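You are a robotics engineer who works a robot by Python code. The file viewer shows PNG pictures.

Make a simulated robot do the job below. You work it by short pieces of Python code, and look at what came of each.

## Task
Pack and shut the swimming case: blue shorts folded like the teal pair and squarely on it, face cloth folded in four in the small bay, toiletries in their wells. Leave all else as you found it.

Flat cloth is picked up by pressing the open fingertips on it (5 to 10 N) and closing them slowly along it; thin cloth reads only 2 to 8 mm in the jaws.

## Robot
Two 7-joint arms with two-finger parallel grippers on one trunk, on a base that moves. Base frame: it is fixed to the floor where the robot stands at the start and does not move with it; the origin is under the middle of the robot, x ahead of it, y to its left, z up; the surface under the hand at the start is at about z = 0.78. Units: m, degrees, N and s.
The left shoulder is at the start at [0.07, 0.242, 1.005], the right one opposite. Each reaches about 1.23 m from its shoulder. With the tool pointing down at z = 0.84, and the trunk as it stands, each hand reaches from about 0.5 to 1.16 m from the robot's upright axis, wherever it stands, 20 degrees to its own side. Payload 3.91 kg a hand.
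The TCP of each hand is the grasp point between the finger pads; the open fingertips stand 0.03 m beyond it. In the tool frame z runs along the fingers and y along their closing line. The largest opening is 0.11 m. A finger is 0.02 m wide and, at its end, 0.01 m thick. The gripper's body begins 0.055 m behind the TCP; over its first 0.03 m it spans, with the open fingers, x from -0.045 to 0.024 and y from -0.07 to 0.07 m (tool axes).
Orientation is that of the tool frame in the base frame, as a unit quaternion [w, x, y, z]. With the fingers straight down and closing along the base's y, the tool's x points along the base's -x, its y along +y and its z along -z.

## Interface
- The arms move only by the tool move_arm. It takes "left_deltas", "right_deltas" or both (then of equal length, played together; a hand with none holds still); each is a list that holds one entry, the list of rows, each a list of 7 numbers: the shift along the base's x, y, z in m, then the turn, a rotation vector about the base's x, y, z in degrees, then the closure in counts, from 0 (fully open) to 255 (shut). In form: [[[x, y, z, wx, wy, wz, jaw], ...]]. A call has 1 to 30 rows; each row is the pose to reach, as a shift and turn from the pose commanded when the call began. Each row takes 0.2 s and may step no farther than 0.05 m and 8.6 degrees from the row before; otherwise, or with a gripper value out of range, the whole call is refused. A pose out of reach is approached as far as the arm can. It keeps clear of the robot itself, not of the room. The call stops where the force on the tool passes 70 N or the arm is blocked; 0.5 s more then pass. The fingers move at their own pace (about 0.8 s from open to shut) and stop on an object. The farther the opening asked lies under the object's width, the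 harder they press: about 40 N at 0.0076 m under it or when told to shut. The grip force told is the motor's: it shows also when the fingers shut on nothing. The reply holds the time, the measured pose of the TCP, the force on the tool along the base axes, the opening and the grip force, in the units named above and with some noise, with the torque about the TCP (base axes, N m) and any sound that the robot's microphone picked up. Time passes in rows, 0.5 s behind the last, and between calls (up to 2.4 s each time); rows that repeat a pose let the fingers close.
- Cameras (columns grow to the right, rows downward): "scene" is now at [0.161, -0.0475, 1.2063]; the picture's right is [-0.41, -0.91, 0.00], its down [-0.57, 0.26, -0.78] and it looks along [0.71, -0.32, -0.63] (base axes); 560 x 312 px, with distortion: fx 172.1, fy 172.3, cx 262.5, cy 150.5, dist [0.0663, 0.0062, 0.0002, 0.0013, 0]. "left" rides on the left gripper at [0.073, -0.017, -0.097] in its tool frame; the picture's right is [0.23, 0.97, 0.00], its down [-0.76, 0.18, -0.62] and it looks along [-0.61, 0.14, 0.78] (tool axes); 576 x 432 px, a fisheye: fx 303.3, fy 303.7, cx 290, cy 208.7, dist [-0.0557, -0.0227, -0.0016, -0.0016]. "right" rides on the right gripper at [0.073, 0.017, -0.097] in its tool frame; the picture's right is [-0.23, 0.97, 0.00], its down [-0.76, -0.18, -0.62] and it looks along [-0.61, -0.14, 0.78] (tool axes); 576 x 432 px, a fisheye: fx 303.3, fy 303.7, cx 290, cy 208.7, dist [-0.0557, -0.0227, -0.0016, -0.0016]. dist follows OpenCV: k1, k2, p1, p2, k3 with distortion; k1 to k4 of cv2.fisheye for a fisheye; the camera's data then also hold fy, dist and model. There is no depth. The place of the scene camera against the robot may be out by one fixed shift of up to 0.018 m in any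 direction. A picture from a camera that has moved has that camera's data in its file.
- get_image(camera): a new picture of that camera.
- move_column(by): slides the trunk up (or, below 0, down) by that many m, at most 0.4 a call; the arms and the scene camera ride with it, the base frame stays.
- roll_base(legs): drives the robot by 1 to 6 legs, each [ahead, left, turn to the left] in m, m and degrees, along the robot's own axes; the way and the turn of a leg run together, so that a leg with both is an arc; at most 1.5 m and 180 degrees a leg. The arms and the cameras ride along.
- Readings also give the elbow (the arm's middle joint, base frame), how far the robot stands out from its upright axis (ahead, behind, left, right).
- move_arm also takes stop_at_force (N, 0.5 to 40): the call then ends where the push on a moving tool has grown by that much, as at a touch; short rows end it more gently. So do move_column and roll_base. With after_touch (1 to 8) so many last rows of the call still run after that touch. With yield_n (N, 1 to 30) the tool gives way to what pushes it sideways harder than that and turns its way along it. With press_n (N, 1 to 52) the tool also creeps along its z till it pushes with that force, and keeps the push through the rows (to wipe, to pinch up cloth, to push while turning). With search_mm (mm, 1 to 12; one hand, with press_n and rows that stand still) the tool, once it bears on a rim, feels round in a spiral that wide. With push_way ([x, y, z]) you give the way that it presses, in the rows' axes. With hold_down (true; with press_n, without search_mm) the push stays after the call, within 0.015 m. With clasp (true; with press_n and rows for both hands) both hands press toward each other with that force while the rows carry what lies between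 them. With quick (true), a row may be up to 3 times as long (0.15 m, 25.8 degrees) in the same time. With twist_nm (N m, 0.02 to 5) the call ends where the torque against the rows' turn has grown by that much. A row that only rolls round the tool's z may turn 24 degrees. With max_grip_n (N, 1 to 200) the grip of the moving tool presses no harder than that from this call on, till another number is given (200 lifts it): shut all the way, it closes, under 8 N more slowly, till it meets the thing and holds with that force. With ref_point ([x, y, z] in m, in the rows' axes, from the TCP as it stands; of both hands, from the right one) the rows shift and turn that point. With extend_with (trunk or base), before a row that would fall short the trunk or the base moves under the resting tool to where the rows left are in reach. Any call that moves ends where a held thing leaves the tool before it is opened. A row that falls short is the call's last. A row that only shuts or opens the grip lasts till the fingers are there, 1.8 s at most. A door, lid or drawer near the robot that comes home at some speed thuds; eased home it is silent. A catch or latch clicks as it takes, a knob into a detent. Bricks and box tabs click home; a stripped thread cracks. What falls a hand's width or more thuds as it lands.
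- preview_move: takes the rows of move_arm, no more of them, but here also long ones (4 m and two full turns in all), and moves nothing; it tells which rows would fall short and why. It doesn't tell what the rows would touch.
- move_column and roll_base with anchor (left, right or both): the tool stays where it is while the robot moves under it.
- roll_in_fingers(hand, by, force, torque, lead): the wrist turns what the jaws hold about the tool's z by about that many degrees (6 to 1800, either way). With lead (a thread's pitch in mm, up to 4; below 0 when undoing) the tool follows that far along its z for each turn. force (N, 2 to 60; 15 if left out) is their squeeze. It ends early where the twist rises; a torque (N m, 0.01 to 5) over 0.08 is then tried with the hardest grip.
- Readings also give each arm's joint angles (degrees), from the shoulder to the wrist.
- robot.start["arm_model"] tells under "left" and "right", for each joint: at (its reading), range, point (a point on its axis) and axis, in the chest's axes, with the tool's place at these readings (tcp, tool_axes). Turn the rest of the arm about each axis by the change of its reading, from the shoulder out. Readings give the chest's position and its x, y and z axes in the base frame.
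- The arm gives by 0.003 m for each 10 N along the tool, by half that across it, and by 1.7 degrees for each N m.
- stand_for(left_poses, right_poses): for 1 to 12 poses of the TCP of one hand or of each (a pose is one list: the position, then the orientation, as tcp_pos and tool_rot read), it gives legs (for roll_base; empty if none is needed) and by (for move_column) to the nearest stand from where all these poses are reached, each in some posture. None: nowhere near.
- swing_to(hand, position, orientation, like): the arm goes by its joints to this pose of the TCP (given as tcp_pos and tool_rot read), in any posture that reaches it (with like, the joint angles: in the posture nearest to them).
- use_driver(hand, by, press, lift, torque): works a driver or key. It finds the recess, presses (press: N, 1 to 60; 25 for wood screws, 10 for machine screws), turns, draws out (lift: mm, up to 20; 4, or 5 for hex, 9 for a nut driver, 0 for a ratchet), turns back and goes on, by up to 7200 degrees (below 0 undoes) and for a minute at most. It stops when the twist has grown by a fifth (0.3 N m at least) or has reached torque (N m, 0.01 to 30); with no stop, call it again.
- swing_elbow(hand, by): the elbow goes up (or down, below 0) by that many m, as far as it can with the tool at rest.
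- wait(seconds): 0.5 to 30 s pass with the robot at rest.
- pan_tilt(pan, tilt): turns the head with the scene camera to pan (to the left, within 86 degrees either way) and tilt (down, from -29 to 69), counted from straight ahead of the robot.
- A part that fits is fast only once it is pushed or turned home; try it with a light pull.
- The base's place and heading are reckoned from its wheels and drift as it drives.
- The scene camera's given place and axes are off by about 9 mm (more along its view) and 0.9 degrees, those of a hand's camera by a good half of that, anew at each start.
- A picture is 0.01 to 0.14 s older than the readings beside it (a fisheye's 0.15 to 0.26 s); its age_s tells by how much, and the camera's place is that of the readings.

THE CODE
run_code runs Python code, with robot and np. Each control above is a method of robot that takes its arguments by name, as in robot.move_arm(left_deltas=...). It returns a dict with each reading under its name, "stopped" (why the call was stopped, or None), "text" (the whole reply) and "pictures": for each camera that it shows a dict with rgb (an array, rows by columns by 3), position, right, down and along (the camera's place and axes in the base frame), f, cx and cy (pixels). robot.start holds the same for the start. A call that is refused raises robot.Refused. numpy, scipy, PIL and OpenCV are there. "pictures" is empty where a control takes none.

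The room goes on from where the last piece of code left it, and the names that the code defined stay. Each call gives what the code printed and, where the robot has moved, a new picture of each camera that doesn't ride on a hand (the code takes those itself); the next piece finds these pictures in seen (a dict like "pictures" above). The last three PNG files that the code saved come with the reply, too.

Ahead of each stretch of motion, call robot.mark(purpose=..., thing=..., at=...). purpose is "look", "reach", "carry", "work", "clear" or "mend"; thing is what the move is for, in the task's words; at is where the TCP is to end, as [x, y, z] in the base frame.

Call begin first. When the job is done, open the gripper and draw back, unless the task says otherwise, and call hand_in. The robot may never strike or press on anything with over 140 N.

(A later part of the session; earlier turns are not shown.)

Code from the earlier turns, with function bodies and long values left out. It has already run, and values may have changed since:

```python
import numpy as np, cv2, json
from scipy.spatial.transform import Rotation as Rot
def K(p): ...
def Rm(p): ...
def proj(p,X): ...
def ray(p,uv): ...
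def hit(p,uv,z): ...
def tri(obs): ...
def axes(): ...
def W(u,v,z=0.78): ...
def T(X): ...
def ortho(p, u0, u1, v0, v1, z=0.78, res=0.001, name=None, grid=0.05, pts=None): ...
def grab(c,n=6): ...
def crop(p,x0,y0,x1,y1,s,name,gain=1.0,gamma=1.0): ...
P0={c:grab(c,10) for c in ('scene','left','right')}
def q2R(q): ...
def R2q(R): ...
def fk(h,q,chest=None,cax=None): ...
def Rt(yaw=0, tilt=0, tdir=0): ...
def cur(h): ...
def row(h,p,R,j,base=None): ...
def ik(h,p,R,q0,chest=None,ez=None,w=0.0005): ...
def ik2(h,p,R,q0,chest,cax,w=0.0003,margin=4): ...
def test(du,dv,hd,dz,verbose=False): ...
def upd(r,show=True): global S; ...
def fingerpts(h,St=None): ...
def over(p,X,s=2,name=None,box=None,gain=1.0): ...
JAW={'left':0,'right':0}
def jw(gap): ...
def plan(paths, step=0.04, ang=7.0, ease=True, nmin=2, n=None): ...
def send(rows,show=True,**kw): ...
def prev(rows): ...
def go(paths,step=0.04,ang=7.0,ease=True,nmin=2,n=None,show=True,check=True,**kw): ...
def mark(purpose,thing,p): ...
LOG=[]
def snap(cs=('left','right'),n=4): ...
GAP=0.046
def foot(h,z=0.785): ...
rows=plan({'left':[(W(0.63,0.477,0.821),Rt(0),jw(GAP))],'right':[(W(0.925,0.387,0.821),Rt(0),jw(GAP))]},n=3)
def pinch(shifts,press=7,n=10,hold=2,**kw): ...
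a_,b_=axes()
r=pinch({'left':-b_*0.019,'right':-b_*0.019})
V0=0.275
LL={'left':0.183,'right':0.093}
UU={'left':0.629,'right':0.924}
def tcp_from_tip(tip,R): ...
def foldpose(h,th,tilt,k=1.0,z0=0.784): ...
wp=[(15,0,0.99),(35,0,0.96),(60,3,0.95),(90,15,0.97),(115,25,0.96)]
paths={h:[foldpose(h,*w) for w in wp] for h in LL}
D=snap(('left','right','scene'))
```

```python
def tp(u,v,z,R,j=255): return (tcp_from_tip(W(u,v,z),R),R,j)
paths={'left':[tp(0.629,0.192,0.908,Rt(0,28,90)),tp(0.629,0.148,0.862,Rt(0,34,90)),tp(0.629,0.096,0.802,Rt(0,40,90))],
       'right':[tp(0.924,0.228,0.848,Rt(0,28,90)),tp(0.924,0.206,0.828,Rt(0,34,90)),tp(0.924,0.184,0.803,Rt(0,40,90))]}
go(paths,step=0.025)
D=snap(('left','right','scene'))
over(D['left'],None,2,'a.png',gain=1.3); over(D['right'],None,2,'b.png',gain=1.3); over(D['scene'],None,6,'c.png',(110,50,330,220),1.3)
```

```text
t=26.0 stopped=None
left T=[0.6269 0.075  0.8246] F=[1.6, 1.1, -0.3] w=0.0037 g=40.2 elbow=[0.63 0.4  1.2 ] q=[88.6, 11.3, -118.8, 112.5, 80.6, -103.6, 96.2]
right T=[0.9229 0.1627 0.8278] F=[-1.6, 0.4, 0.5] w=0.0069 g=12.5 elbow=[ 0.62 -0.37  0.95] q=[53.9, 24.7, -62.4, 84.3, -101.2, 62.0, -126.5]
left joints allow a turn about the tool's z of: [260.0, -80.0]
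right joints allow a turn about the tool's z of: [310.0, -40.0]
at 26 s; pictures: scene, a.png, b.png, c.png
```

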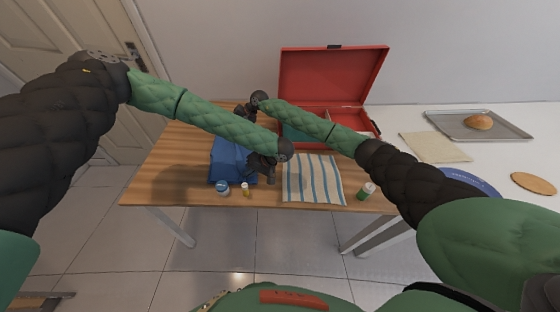

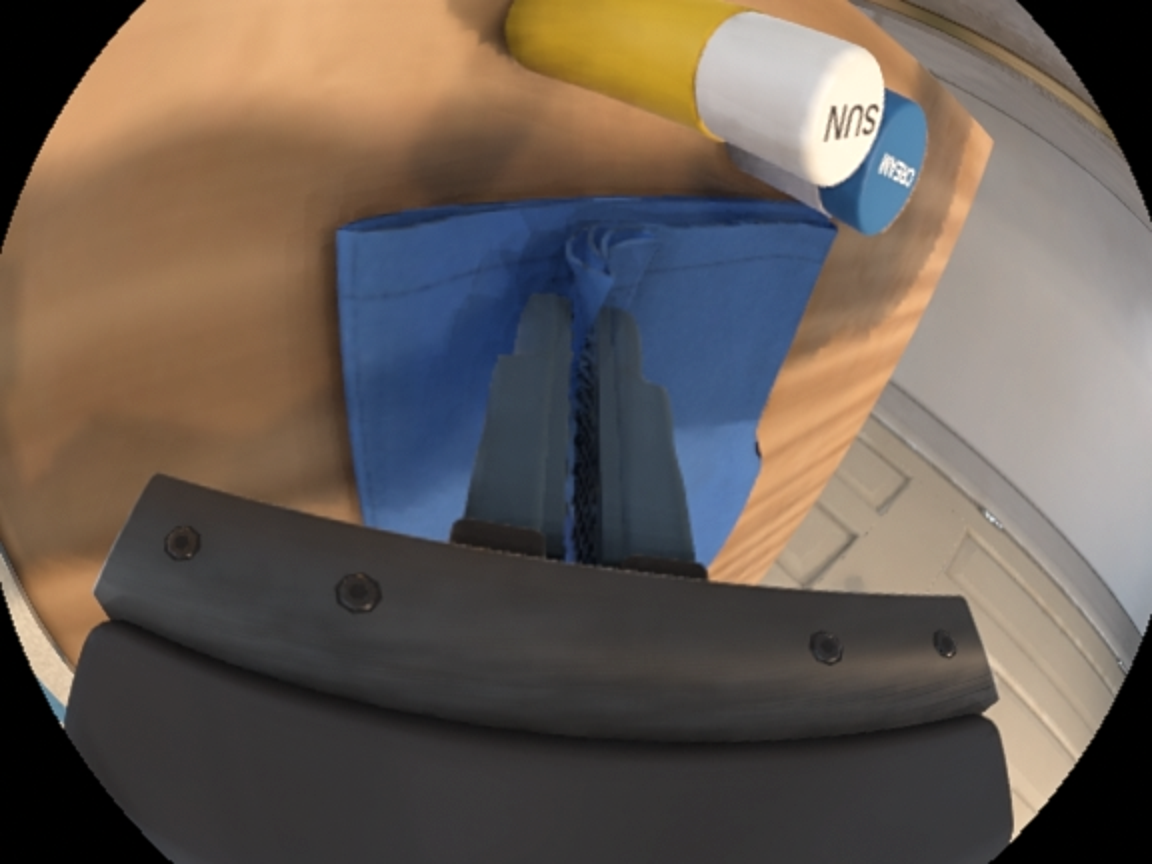

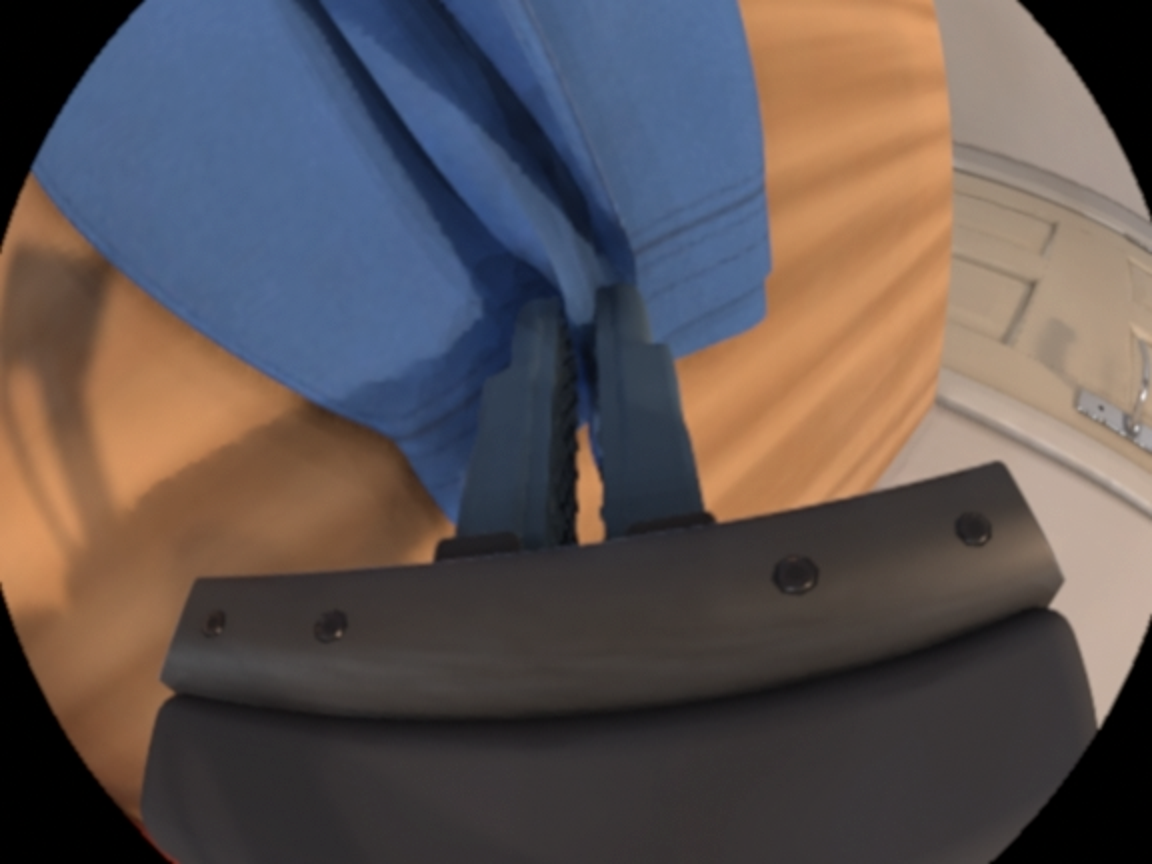

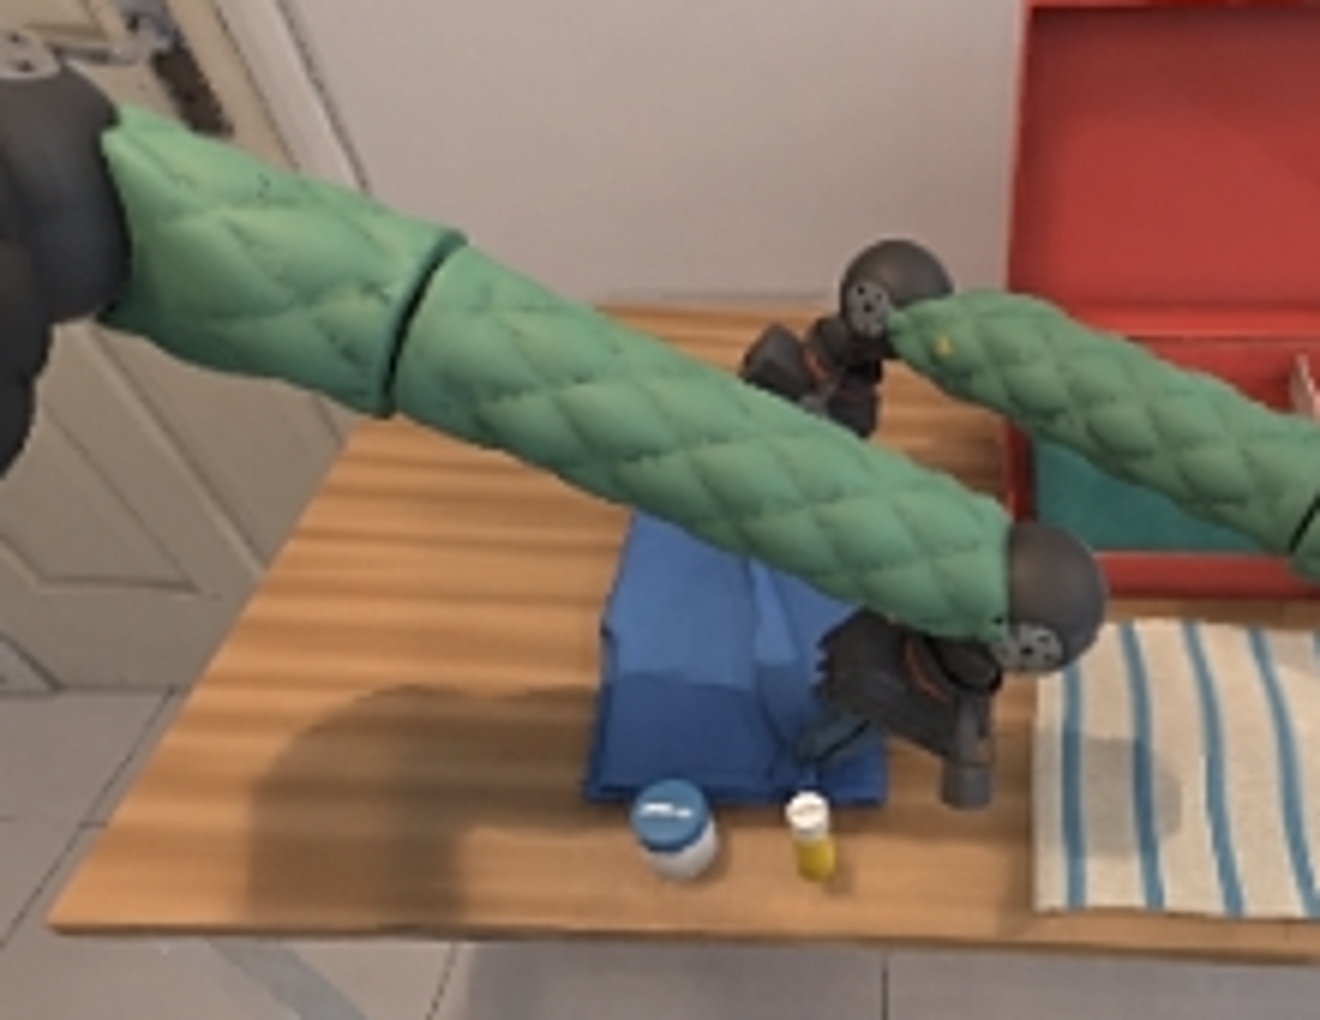

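```python
r=upd(robot.swing_elbow(hand='right',by=0.14))
D=snap(('left','right'))
ortho(D['left'],0.54,0.80,-0.02,0.34,z=0.787,res=0.0004,name='a.png',grid=0.02,pts=foot('left'))
ortho(D['right'],0.78,1.02,0.02,0.34,z=0.787,res=0.0004,name='b.png',grid=0.02,pts=foot('right'))
```

```text
t=27.7 stopped=None
left T=[0.6274 0.0745 0.825 ] F=[1.2, -0.5, 0.2] w=0.0037 g=39.6 elbow=[0.63 0.4  1.2 ] q=[88.5, 11.2, -118.9, 112.4, 80.5, -103.5, 96.2]
right T=[0.9232 0.1626 0.8277] F=[-2.1, 0.4, 0.0] w=0.0069 g=13.2 elbow=[ 0.68 -0.39  1.1 ] q=[73.5, 28.5, -92.9, 84.3, -81.2, 42.4, -126.1]
at 28 s; pictures: scene, a.png, b.png
```

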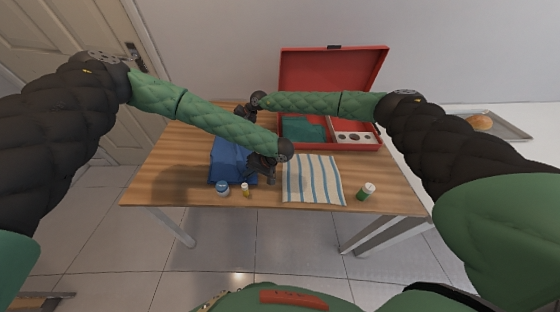

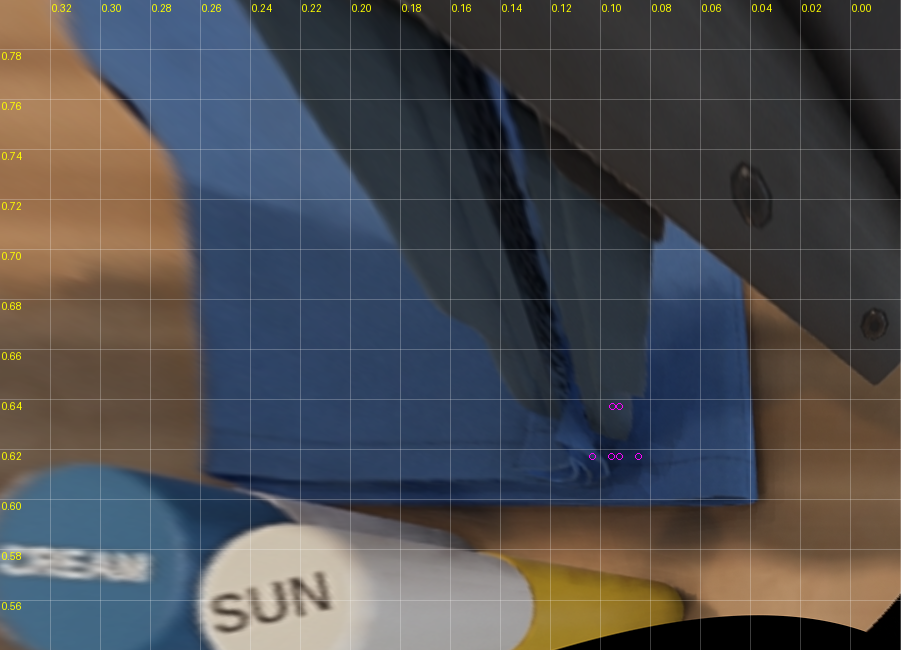

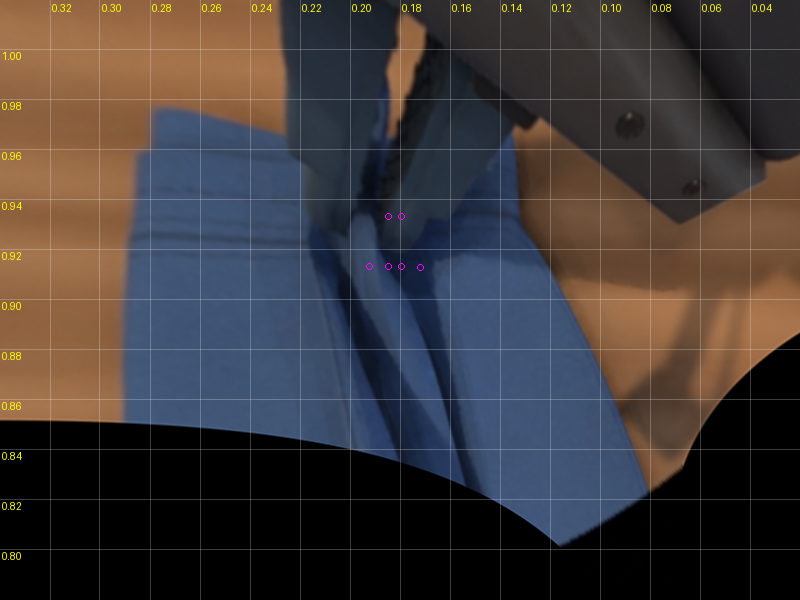

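```python
mark('clear','blue shorts',W(0.66,0.03,0.9))
def rel(u,v,z,g=0.026,tilt=40):
    R=Rt(0,tilt,90); up=np.array([0,np.cos(np.radians(tilt)),np.sin(np.radians(tilt))])*(g/2-0.003)
    return tp(u,v+up[1],z+up[2],R,jw(g))
r1={h:[row(h,*rel(u,v,z,g)) for g in (0.014,0.026,0.026)] for h,(u,v,z) in {'left':(0.628,0.094,0.802),'right':(0.923,0.182,0.804)}.items()}
JAW['left']=JAW['right']=jw(0.026)
r2=plan({'left':[tp(0.628,0.07,0.808,Rt(0,36,90),jw(0.026)),tp(0.63,0.03,0.812,Rt(0,28,90),jw(0.026)),tp(0.64,0.025,0.87,Rt(-5,10,90),jw(0.04))],
         'right':[tp(0.923,0.158,0.81,Rt(0,36,90),jw(0.026)),tp(0.922,0.115,0.814,Rt(0,28,90),jw(0.026)),tp(0.91,0.095,0.87,Rt(-5,10,90),jw(0.04))]},step=0.02)
rows={h:r1[h]+r2[h] for h in r1}
print(len(rows['left']),prev(rows))
send(rows)
D=snap(('left','right','scene'))
over(D['left'],None,2,'a.png',gain=1.3); over(D['right'],None,2,'b.png',gain=1.3); over(D['scene'],None,6,'c.png',(110,50,330,220),1.3)
```

```text
11 every row is in reach
t=31.1 stopped=None
left T=[0.6402 0.0222 0.8979] F=[-0.2, 0.3, 1.4] w=0.0397 g=0.0 elbow=[0.61 0.47 1.21] q=[88.6, 20.0, -105.6, 118.5, 80.6, -86.9, 87.1]
right T=[0.9097 0.092  0.8983] F=[-0.2, -0.4, -0.2] w=0.0398 g=0.1 elbow=[ 0.7  -0.39  1.22] q=[88.7, 28.5, -103.3, 90.4, -88.0, 66.1, -106.2]
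left joints allow a turn about the tool's z of: [250.0, -90.0]
right joints allow a turn about the tool's z of: [280.0, -60.0]
at 31 s; pictures: scene, a.png, b.png, c.png
```

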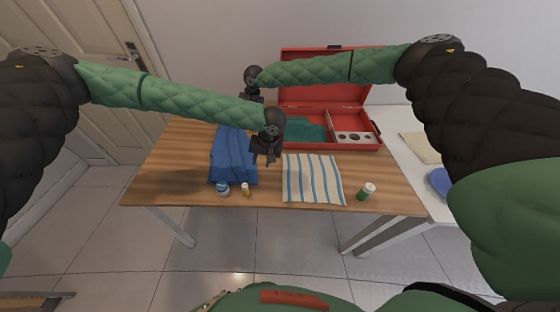

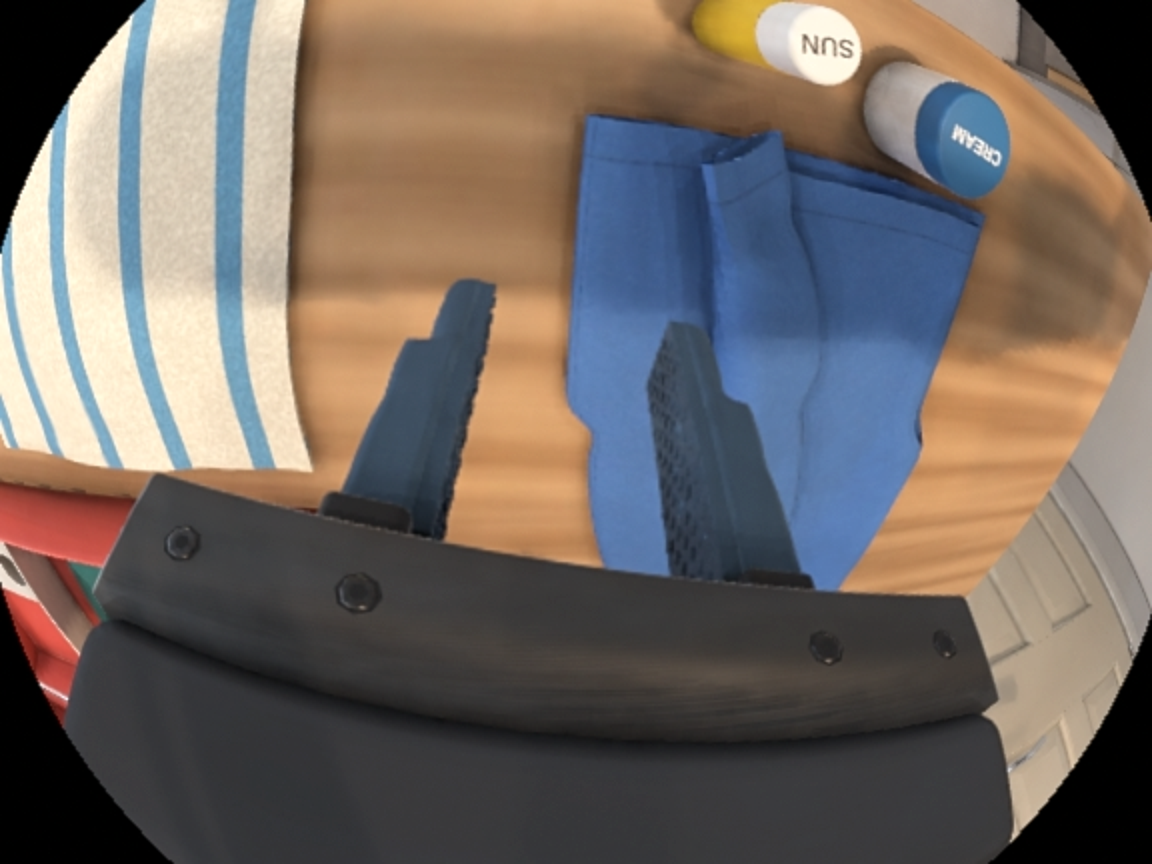

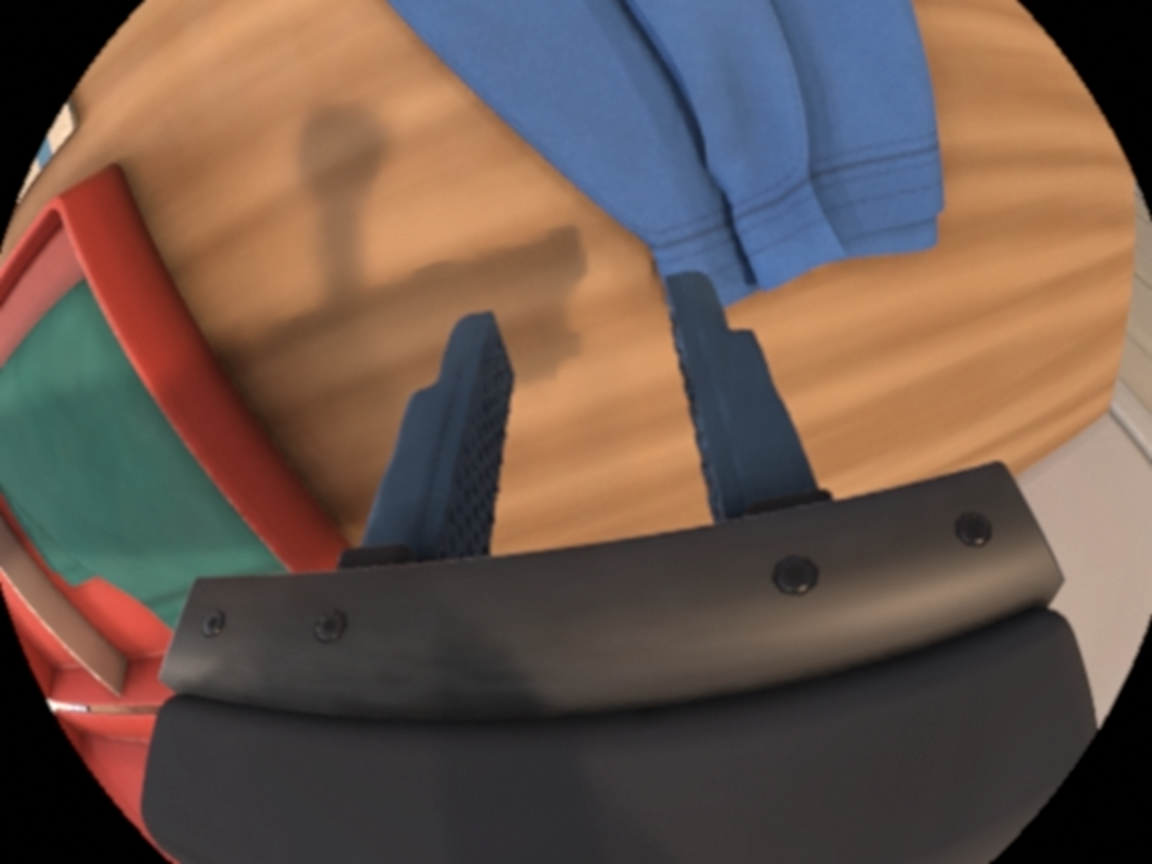

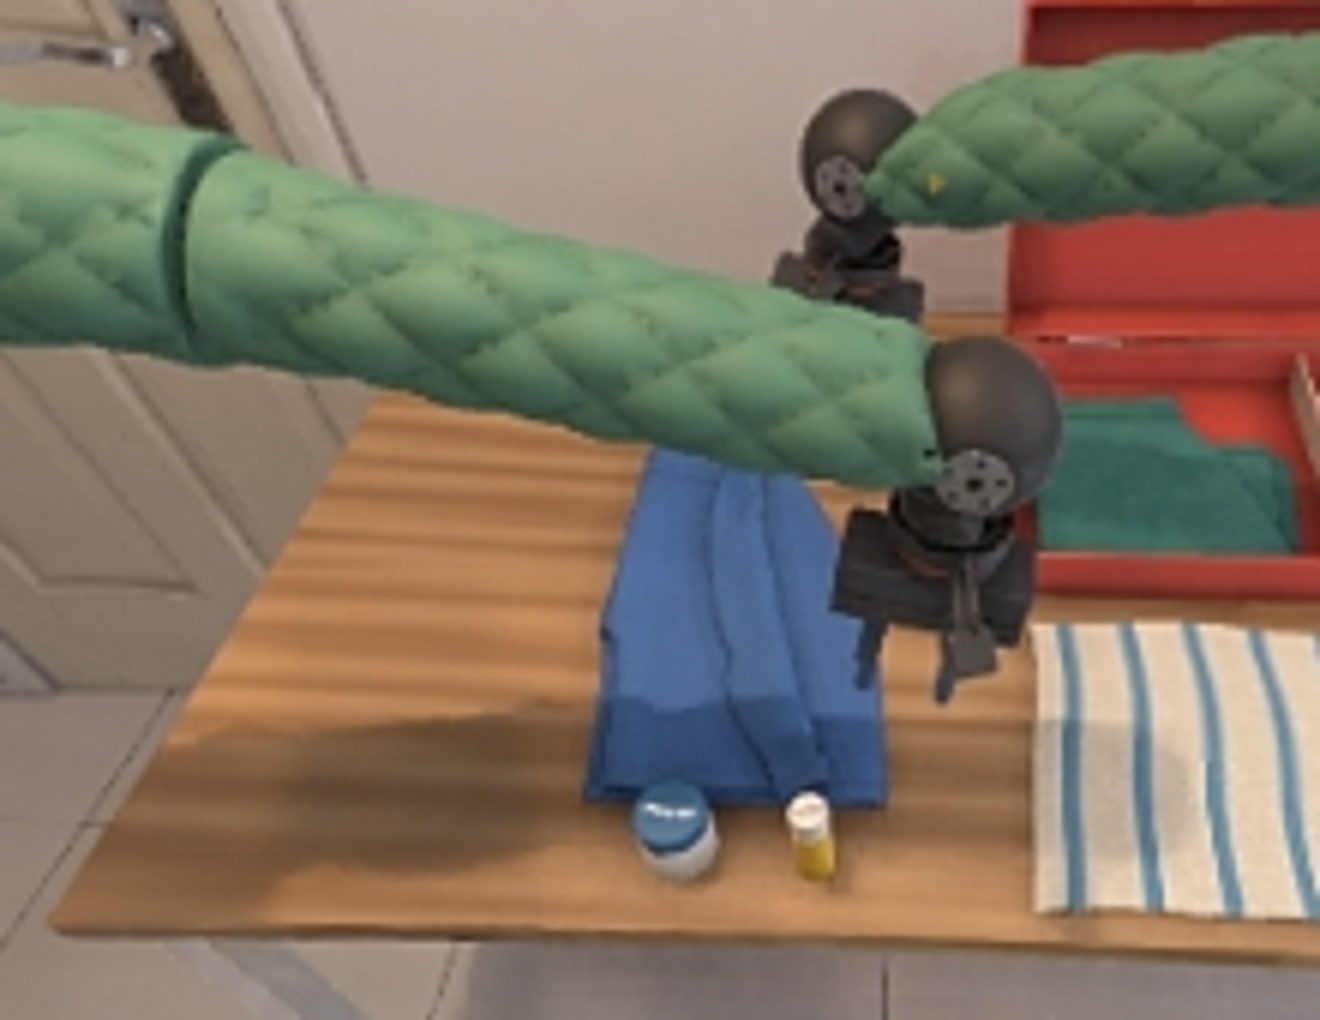

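```python
ortho(D['left'],0.54,1.0,-0.02,0.34,z=0.792,res=0.0005,name='a.png',grid=0.02)
ortho(D['right'],0.74,1.02,-0.02,0.34,z=0.792,res=0.0005,name='b.png',grid=0.02)
ortho(D['scene'],0.54,1.0,-0.02,0.34,z=0.792,res=0.0005,name='c.png',grid=0.02)
```

```text
at 31 s; pictures: a.png, b.png, c.png
```

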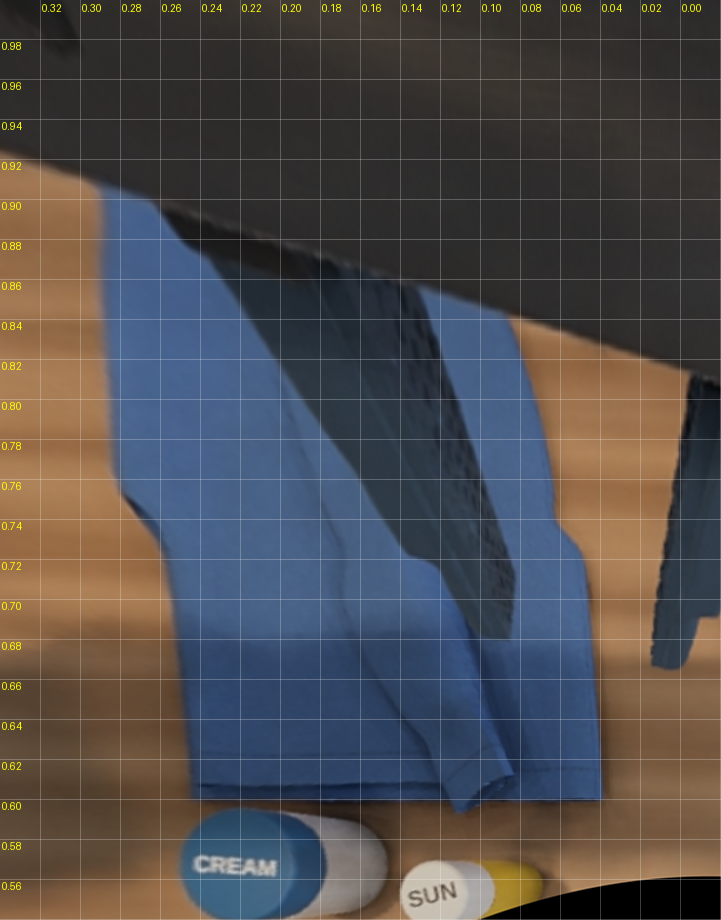

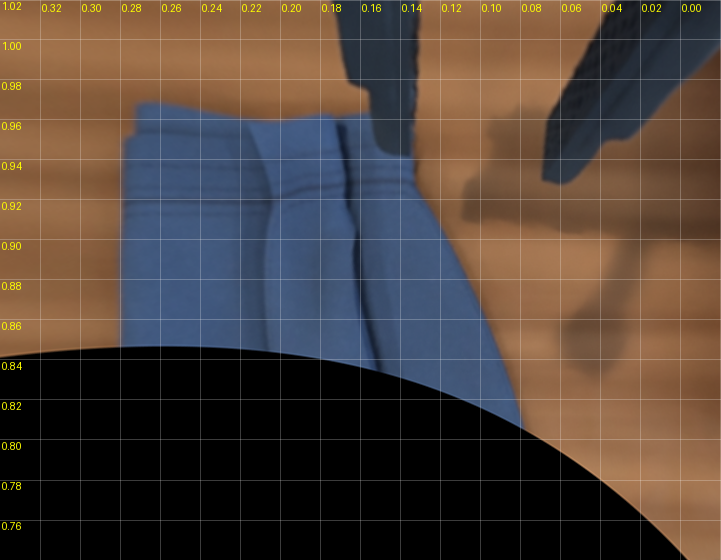

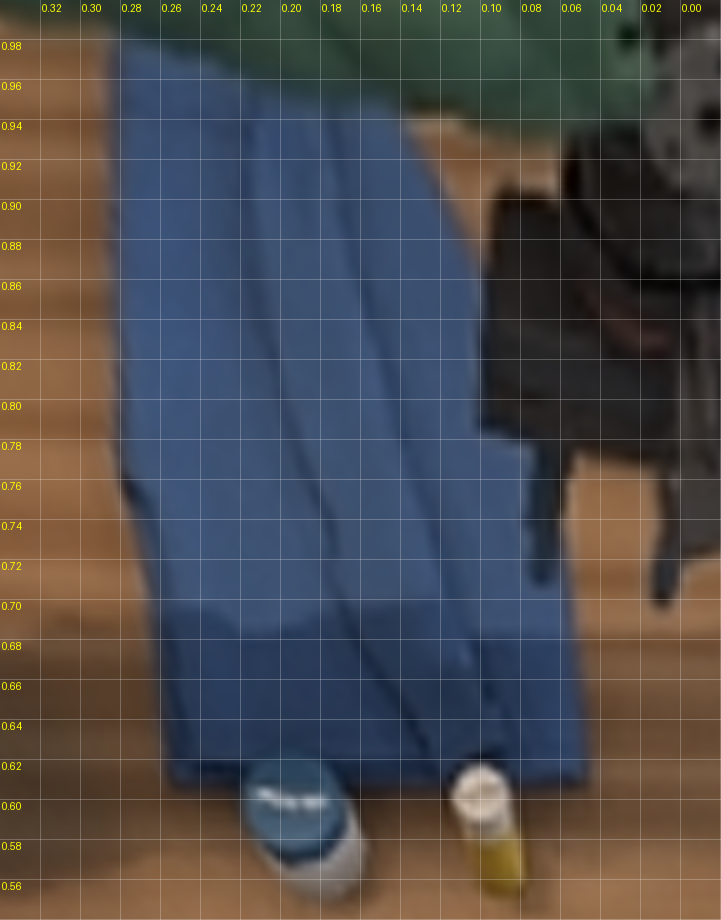

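```python
Ry=Rt(12); g0=0.006
st={'left':(0.675,0.187),'right':(0.878,0.232)}
mark('mend','blue shorts',W(0.675,0.187,0.818))
rows=plan({h:[tp(u,v-0.04,0.85,Rt(8),jw(0.015)),tp(u,v,0.825,Ry,jw(g0)),tp(u,v,0.797,Ry,jw(g0))] for h,(u,v) in st.items()},step=0.035)
print(prev(rows)); send(rows)
D=snap()
over(D['left'],None,2,'a.png',gain=1.3); over(D['right'],None,2,'b.png',gain=1.3)
```

```text
every row is in reach
t=33.9 stopped=None
left T=[0.6764 0.1874 0.8271] F=[-0.4, -0.1, 0.6] w=0.0055 g=0.0 elbow=[0.49 0.63 1.17] q=[82.8, 40.5, -106.7, 118.8, 73.8, -73.8, 85.5]
right T=[0.8802 0.2308 0.8269] F=[0.1, -0.6, -1.2] w=0.0056 g=0.0 elbow=[ 0.72 -0.22  1.19] q=[86.1, 11.0, -107.6, 78.4, -90.8, 71.2, -115.8]
left joints allow a turn about the tool's z of: [260.0, -90.0]
right joints allow a turn about the tool's z of: [290.0, -50.0]
at 34 s; pictures: scene, a.png, b.png
```

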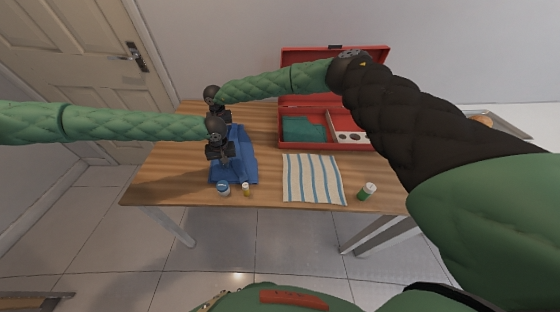

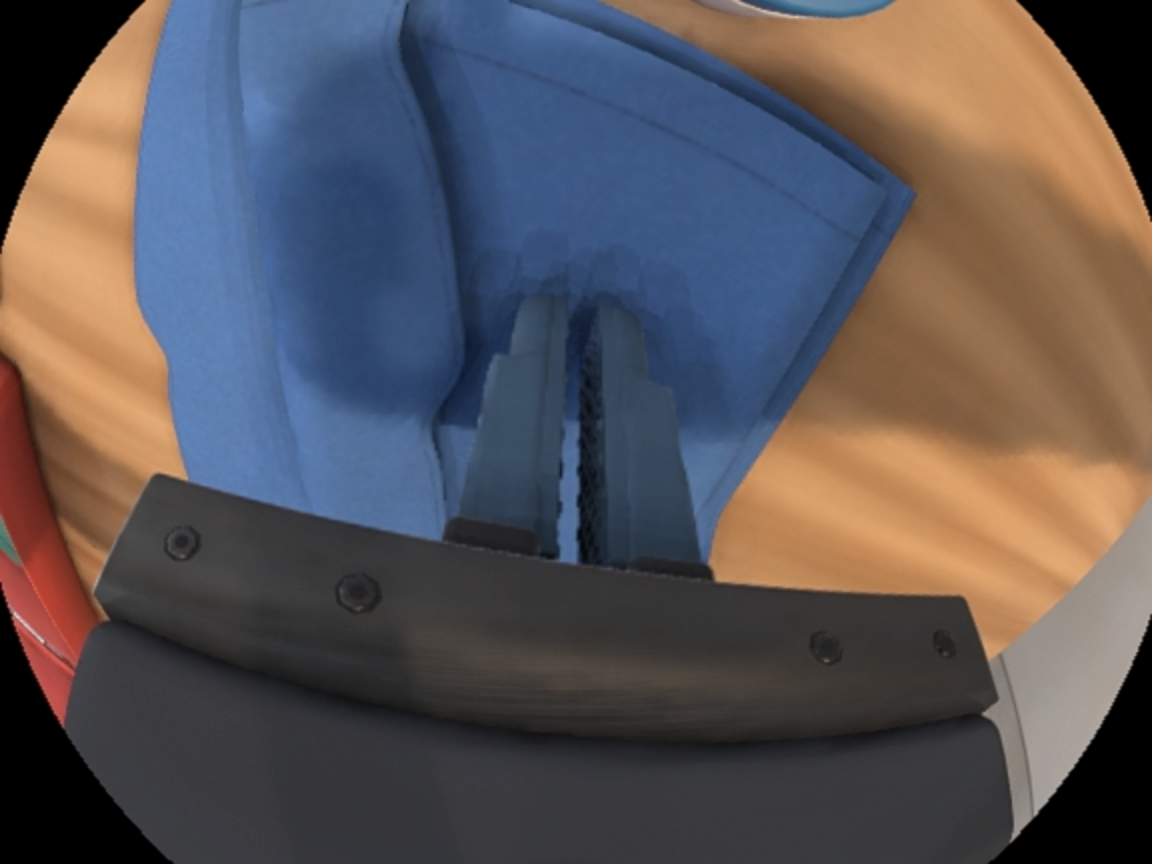

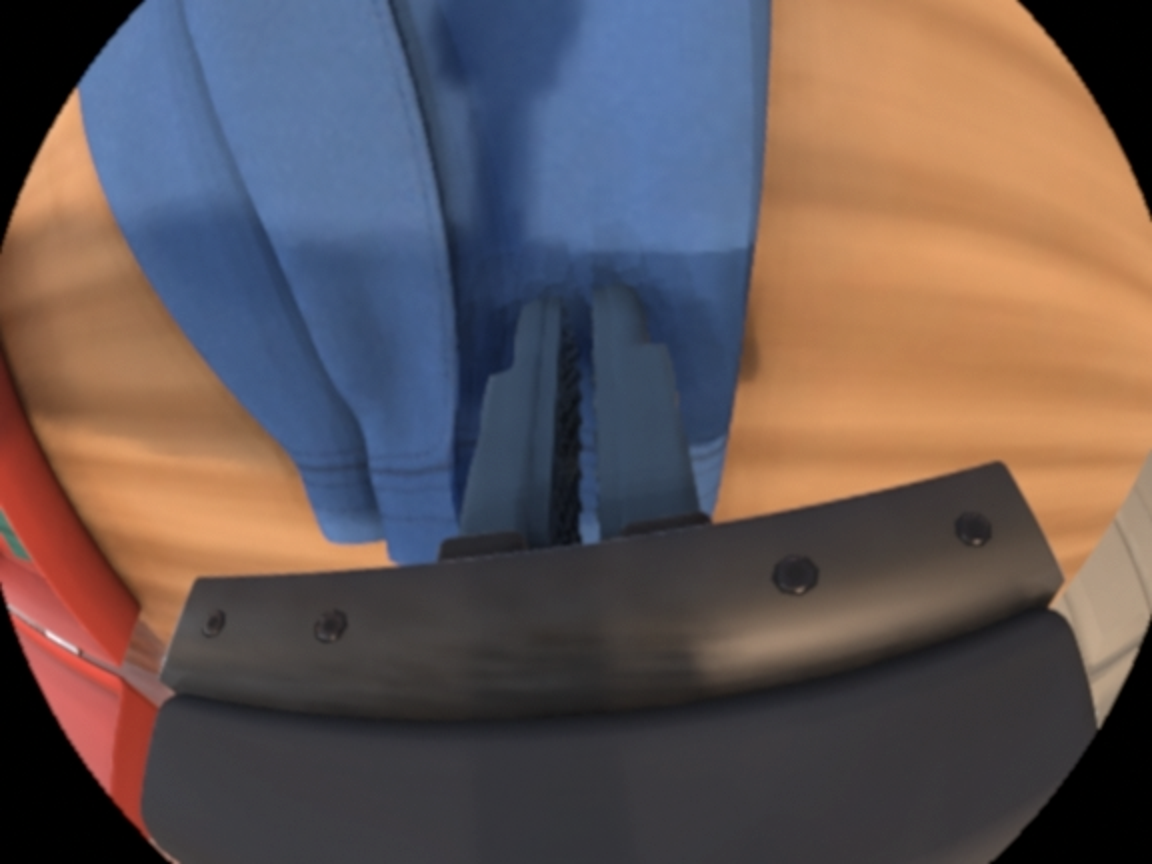

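```python
sd=Rot.from_euler('z',12,degrees=True).apply(-b_)
rows={}
for h in('left','right'):
    p0,R0_=cur(h); R1=Rt(12,1.3,-78); rows[h]=[]
    for k in range(4): rows[h].append(row(h,p0+[0,0,-0.005],R1,JAW[h]))
    n=10
    for k in range(1,n+1):
        g=0.0055+(0.11-0.0055)*k/n
        rows[h].append(row(h,p0+[0,0,-0.005]+sd*(g-0.0055)/2,R1,jw(g)))
r=send(rows,press_n=2.5)
D=snap(('left','right','scene'))
over(D['left'],None,2,'a.png',gain=1.3); over(D['right'],None,2,'b.png',gain=1.3); over(D['scene'],None,6,'c.png',(110,50,330,220),1.3)
```

```text
t=37.2 stopped=None
left T=[0.686  0.1355 0.8186] F=[0.3, 0.6, 0.4] w=0.1096 g=0.1 elbow=[0.52 0.6  1.15] q=[80.9, 35.2, -105.2, 116.1, 73.3, -74.0, 88.2]
right T=[0.8904 0.1799 0.8152] F=[-0.4, 0.7, 2.7] w=0.11 g=0.0 elbow=[ 0.72 -0.26  1.19] q=[86.0, 15.1, -108.6, 80.9, -92.1, 70.7, -117.1]
left joints allow a turn about the tool's z of: [260.0, -90.0]
right joints allow a turn about the tool's z of: [290.0, -50.0]
at 37 s; pictures: scene, a.png, b.png, c.png
```

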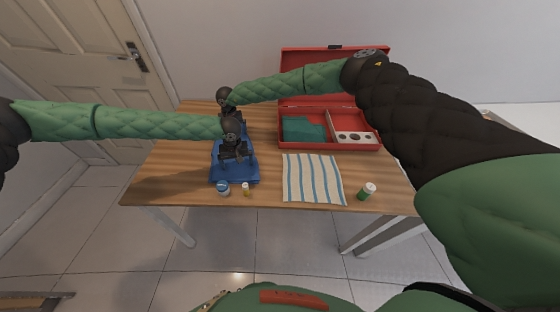

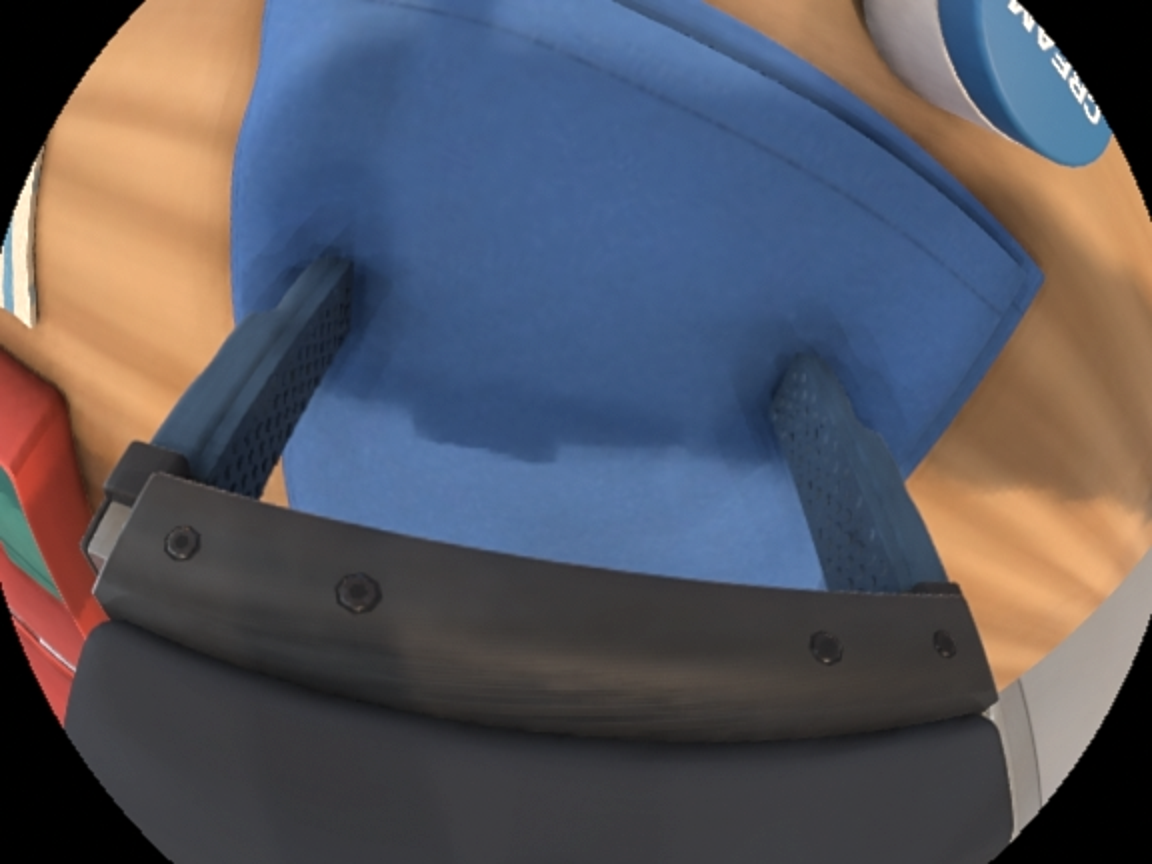

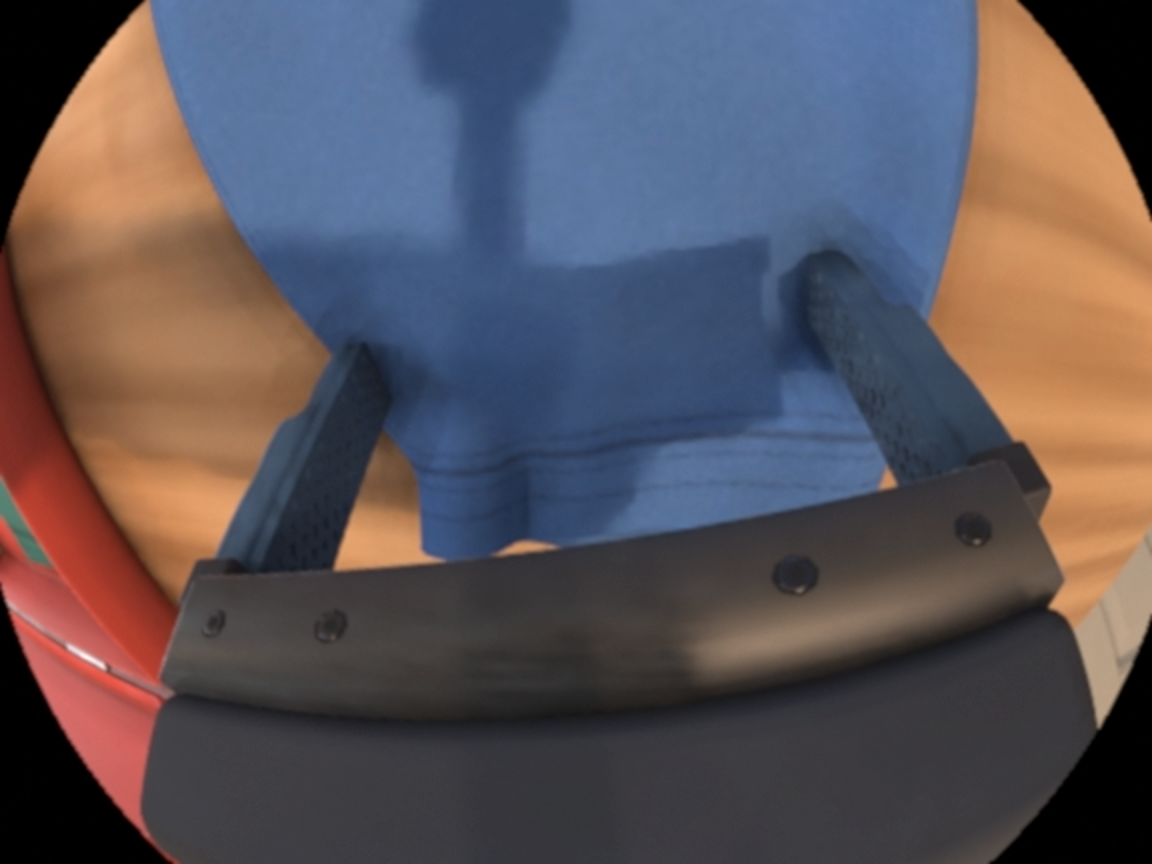

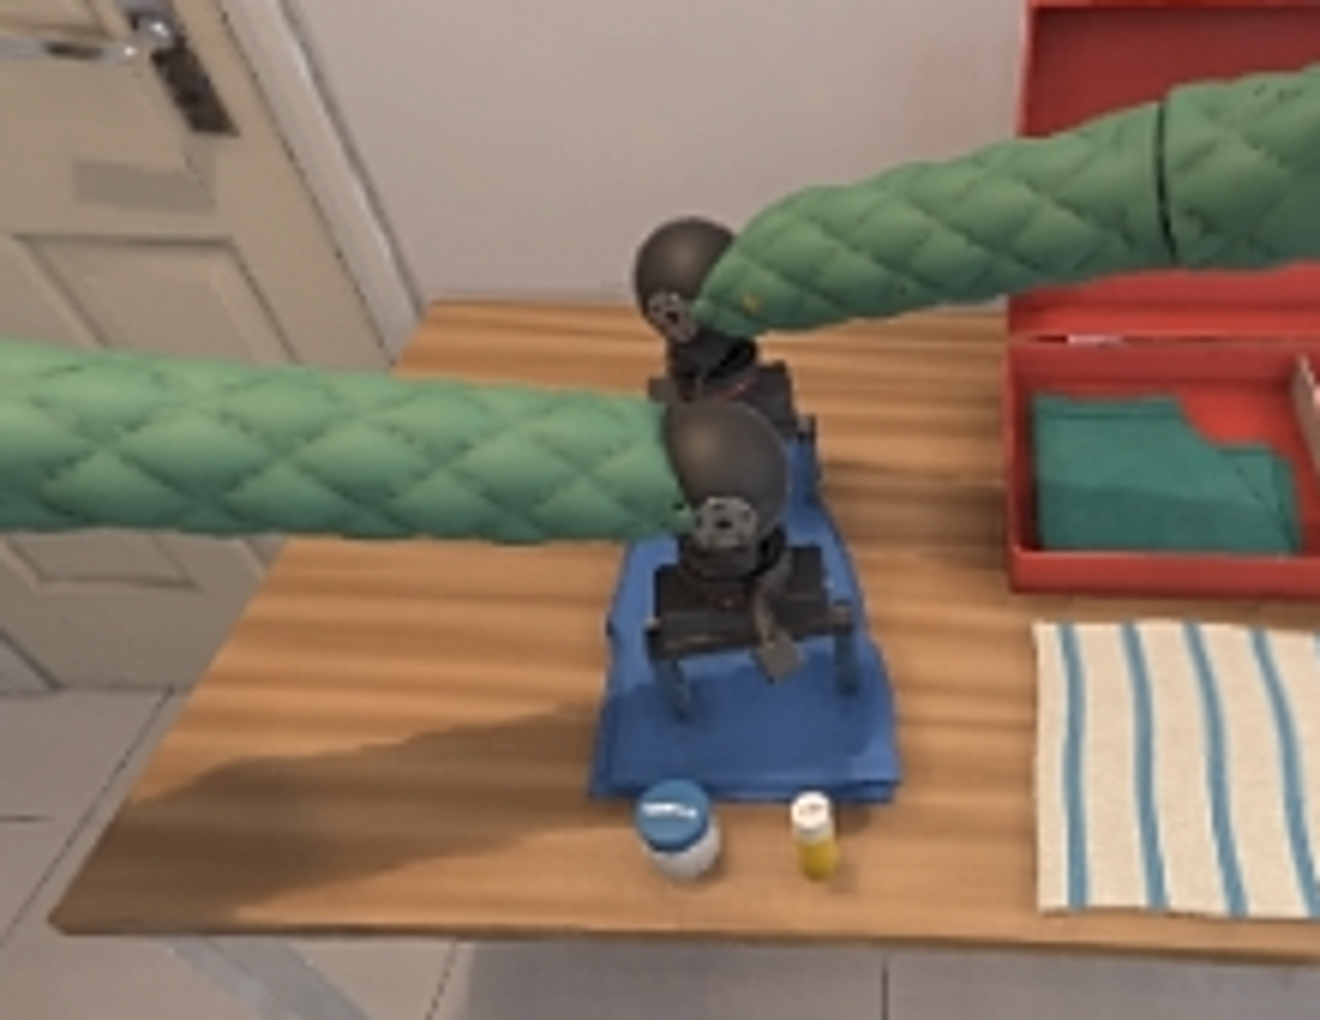

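```python
S0,S1=P0['scene'],LOG[1]['scene']
for k,o in {'lid TL rim':[(S0,(276.6,33.5)),(S1,(265+152/9-.5,38+122/9-.5))],'hinge L':[(S0,(274,95.5)),(S1,(265+118/9-.5,38+625/9-.5))],'case FL top':[(S0,(265+110/9-.5,20+928/9-.5)),(S1,(265+125/9-.5,38+938/9-.5))],'case FR top':[(S0,(265+1140/9-.5,20+915/9-.5)),(S1,(265+1060/9-.5,38+955/9-.5))]}.items():
    X,e=tri(o);print(k,T(X),e)
def Rs(tilt,splay): # yaw -90, fingers lean to the far side by tilt, and toward +v by splay
    return Rot.from_rotvec(np.cross([0,0,-1.],a_)*np.radians(tilt))*Rt(-90,splay,90)
for sl,sr,vl,vr in [(0,0,0.235,0.085),(-4,6,0.235,0.085),(-8,8,0.235,0.085)]:
    L=[tp(0.70,0.22,0.85,Rt(-40)),tp(0.745,vl,0.84,Rs(0,sl)),tp(0.745,vl,0.787,Rs(0,sl)),tp(0.78,vl-.02,1.04,Rs(0,sl)),tp(1.01,vl-0.352,1.04,Rs(20,sl)),tp(0.85,vl-0.352,0.82,Rs(32,sl))]
    R_=[tp(0.86,0.08,0.85,Rt(-40)),tp(0.745,vr,0.84,Rs(0,sr)),tp(0.745,vr,0.787,Rs(0,sr)),tp(0.78,vr-.02,1.04,Rs(0,sr)),tp(1.01,vr-0.352,1.04,Rs(20,sr)),tp(0.85,vr-0.352,0.82,Rs(32,sr))]
    print(sl,sr,prev({'left':[row('left',*w) for w in L],'right':[row('right',*w) for w in R_]}))
```

```text
lid TL rim [ 1.1249 -0.0434  1.1149] [0.0001, 0.0001]
hinge L [ 1.0626 -0.0421  0.8577] [0.0011, 0.0011]
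case FL top [ 0.8076 -0.0409  0.841 ] [0.0011, 0.0011]
case FR top [ 0.8105 -0.5068  0.8415] [0.001, 0.001]
0 0 every row is in reach
-4 6 every row is in reach
-8 8 every row is in reach
at 37 s; pictures: scene
```

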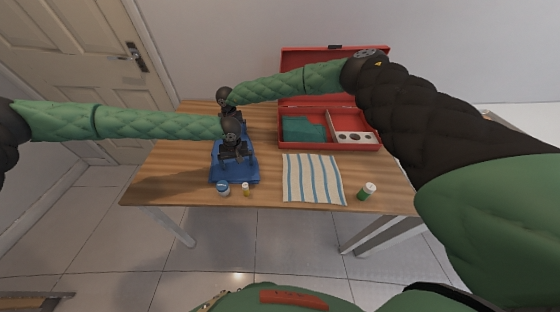

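```python
for sep in (0.06,0.10,0.12,0.135):
    print(sep,prev({'left':[row('left',*tp(0.745,0.235,0.84,Rs(0,0)))],'right':[row('right',*tp(0.745,0.235-sep,0.84,Rs(0,0)))]}))
SL,SR=-4,7; G2=0.07
mark('reach','blue shorts',W(0.745,0.235,0.817))
go({'left':[tp(0.686,0.138,0.82,Rt(10),0),tp(0.69,0.22,0.875,Rt(-35),jw(0.09))],
    'right':[tp(0.89,0.175,0.82,Rt(10),0),tp(0.86,0.09,0.885,Rt(-35),jw(0.09))]})
D=snap(('left','right','scene'))
ortho(D['left'],0.54,1.0,-0.02,0.34,z=0.79,res=0.0005,name='a.png',grid=0.02)
ortho(D['right'],0.54,1.0,-0.02,0.34,z=0.79,res=0.0005,name='b.png',grid=0.02)
ortho(D['scene'],0.54,1.0,-0.02,0.34,z=0.79,res=0.0005,name='c.png',grid=0.02)
```

```text
0.06 left hand would fall short: row 1 (row 1: the arm would meet the other arm; short by 0.048 m and 39.0 degrees; another posture of the arm reaches the last pose; with extend_with the robot looks for a place from which the rows are in reach)
right hand would fall short: row 1 (row 1: the arm would meet the other arm; short by 0.064 m and 42.0 degrees; the last pose is in reach with the trunk moved by -0.25 m; with extend_with the robot looks for a place from which the rows are in reach)
0.1 left hand would fall short: row 1 (row 1: the arm would meet the other arm; short by 0.037 m and 30.0 degrees; another posture of the arm reaches the last pose; with extend_with the robot looks for a place from which the rows are in reach)
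right hand would fall short: row 1 (row 1: the arm would meet the other arm; short by 0.045 m and 28.0 degrees; the last pose is in reach with the trunk moved by -0.25 m; with extend_with the robot looks for a place from which the rows are in reach)
0.12 left hand would fall short: row 1 (row 1: the arm would meet the other arm; short by 0.041 m and 34.0 degrees; another posture of the arm reaches the last pose; with extend_with the robot looks for a place from which the rows are in reach)
right hand would fall short: row 1 (row 1: the arm would meet the other arm; short by 0.052 m and 31.0 degrees; the last pose is in reach with the trunk moved by -0.25 m; with extend_with the robot looks for a place from which the rows are in reach)
0.135 right hand would fall short: row 1 (row 1: the arm would meet the other arm; short by 0.059 m and 34.0 degrees; the last pose is in reach with the trunk moved by -0.2 m; with extend_with the robot looks for a place from which the rows are in reach)
t=40.1 stopped=None
left T=[0.6911 0.2216 0.9061] F=[0.0, 0.2, -0.3] w=0.0898 g=0.0 elbow=[0.47 0.66 1.22] q=[89.4, 44.4, -105.3, 120.3, 81.0, -76.4, 33.9]
right T=[0.8599 0.0906 0.9144] F=[0.1, 0.6, 0.3] w=0.0898 g=0.0 elbow=[ 0.7  -0.37  1.25] q=[92.8, 26.9, -107.3, 96.3, -89.9, 73.7, -67.8]
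left joints allow a turn about the tool's z of: [200.0, -140.0]
right joints allow a turn about the tool's z of: [240.0, -100.0]
at 40 s; pictures: scene, a.png, b.png, c.png
```

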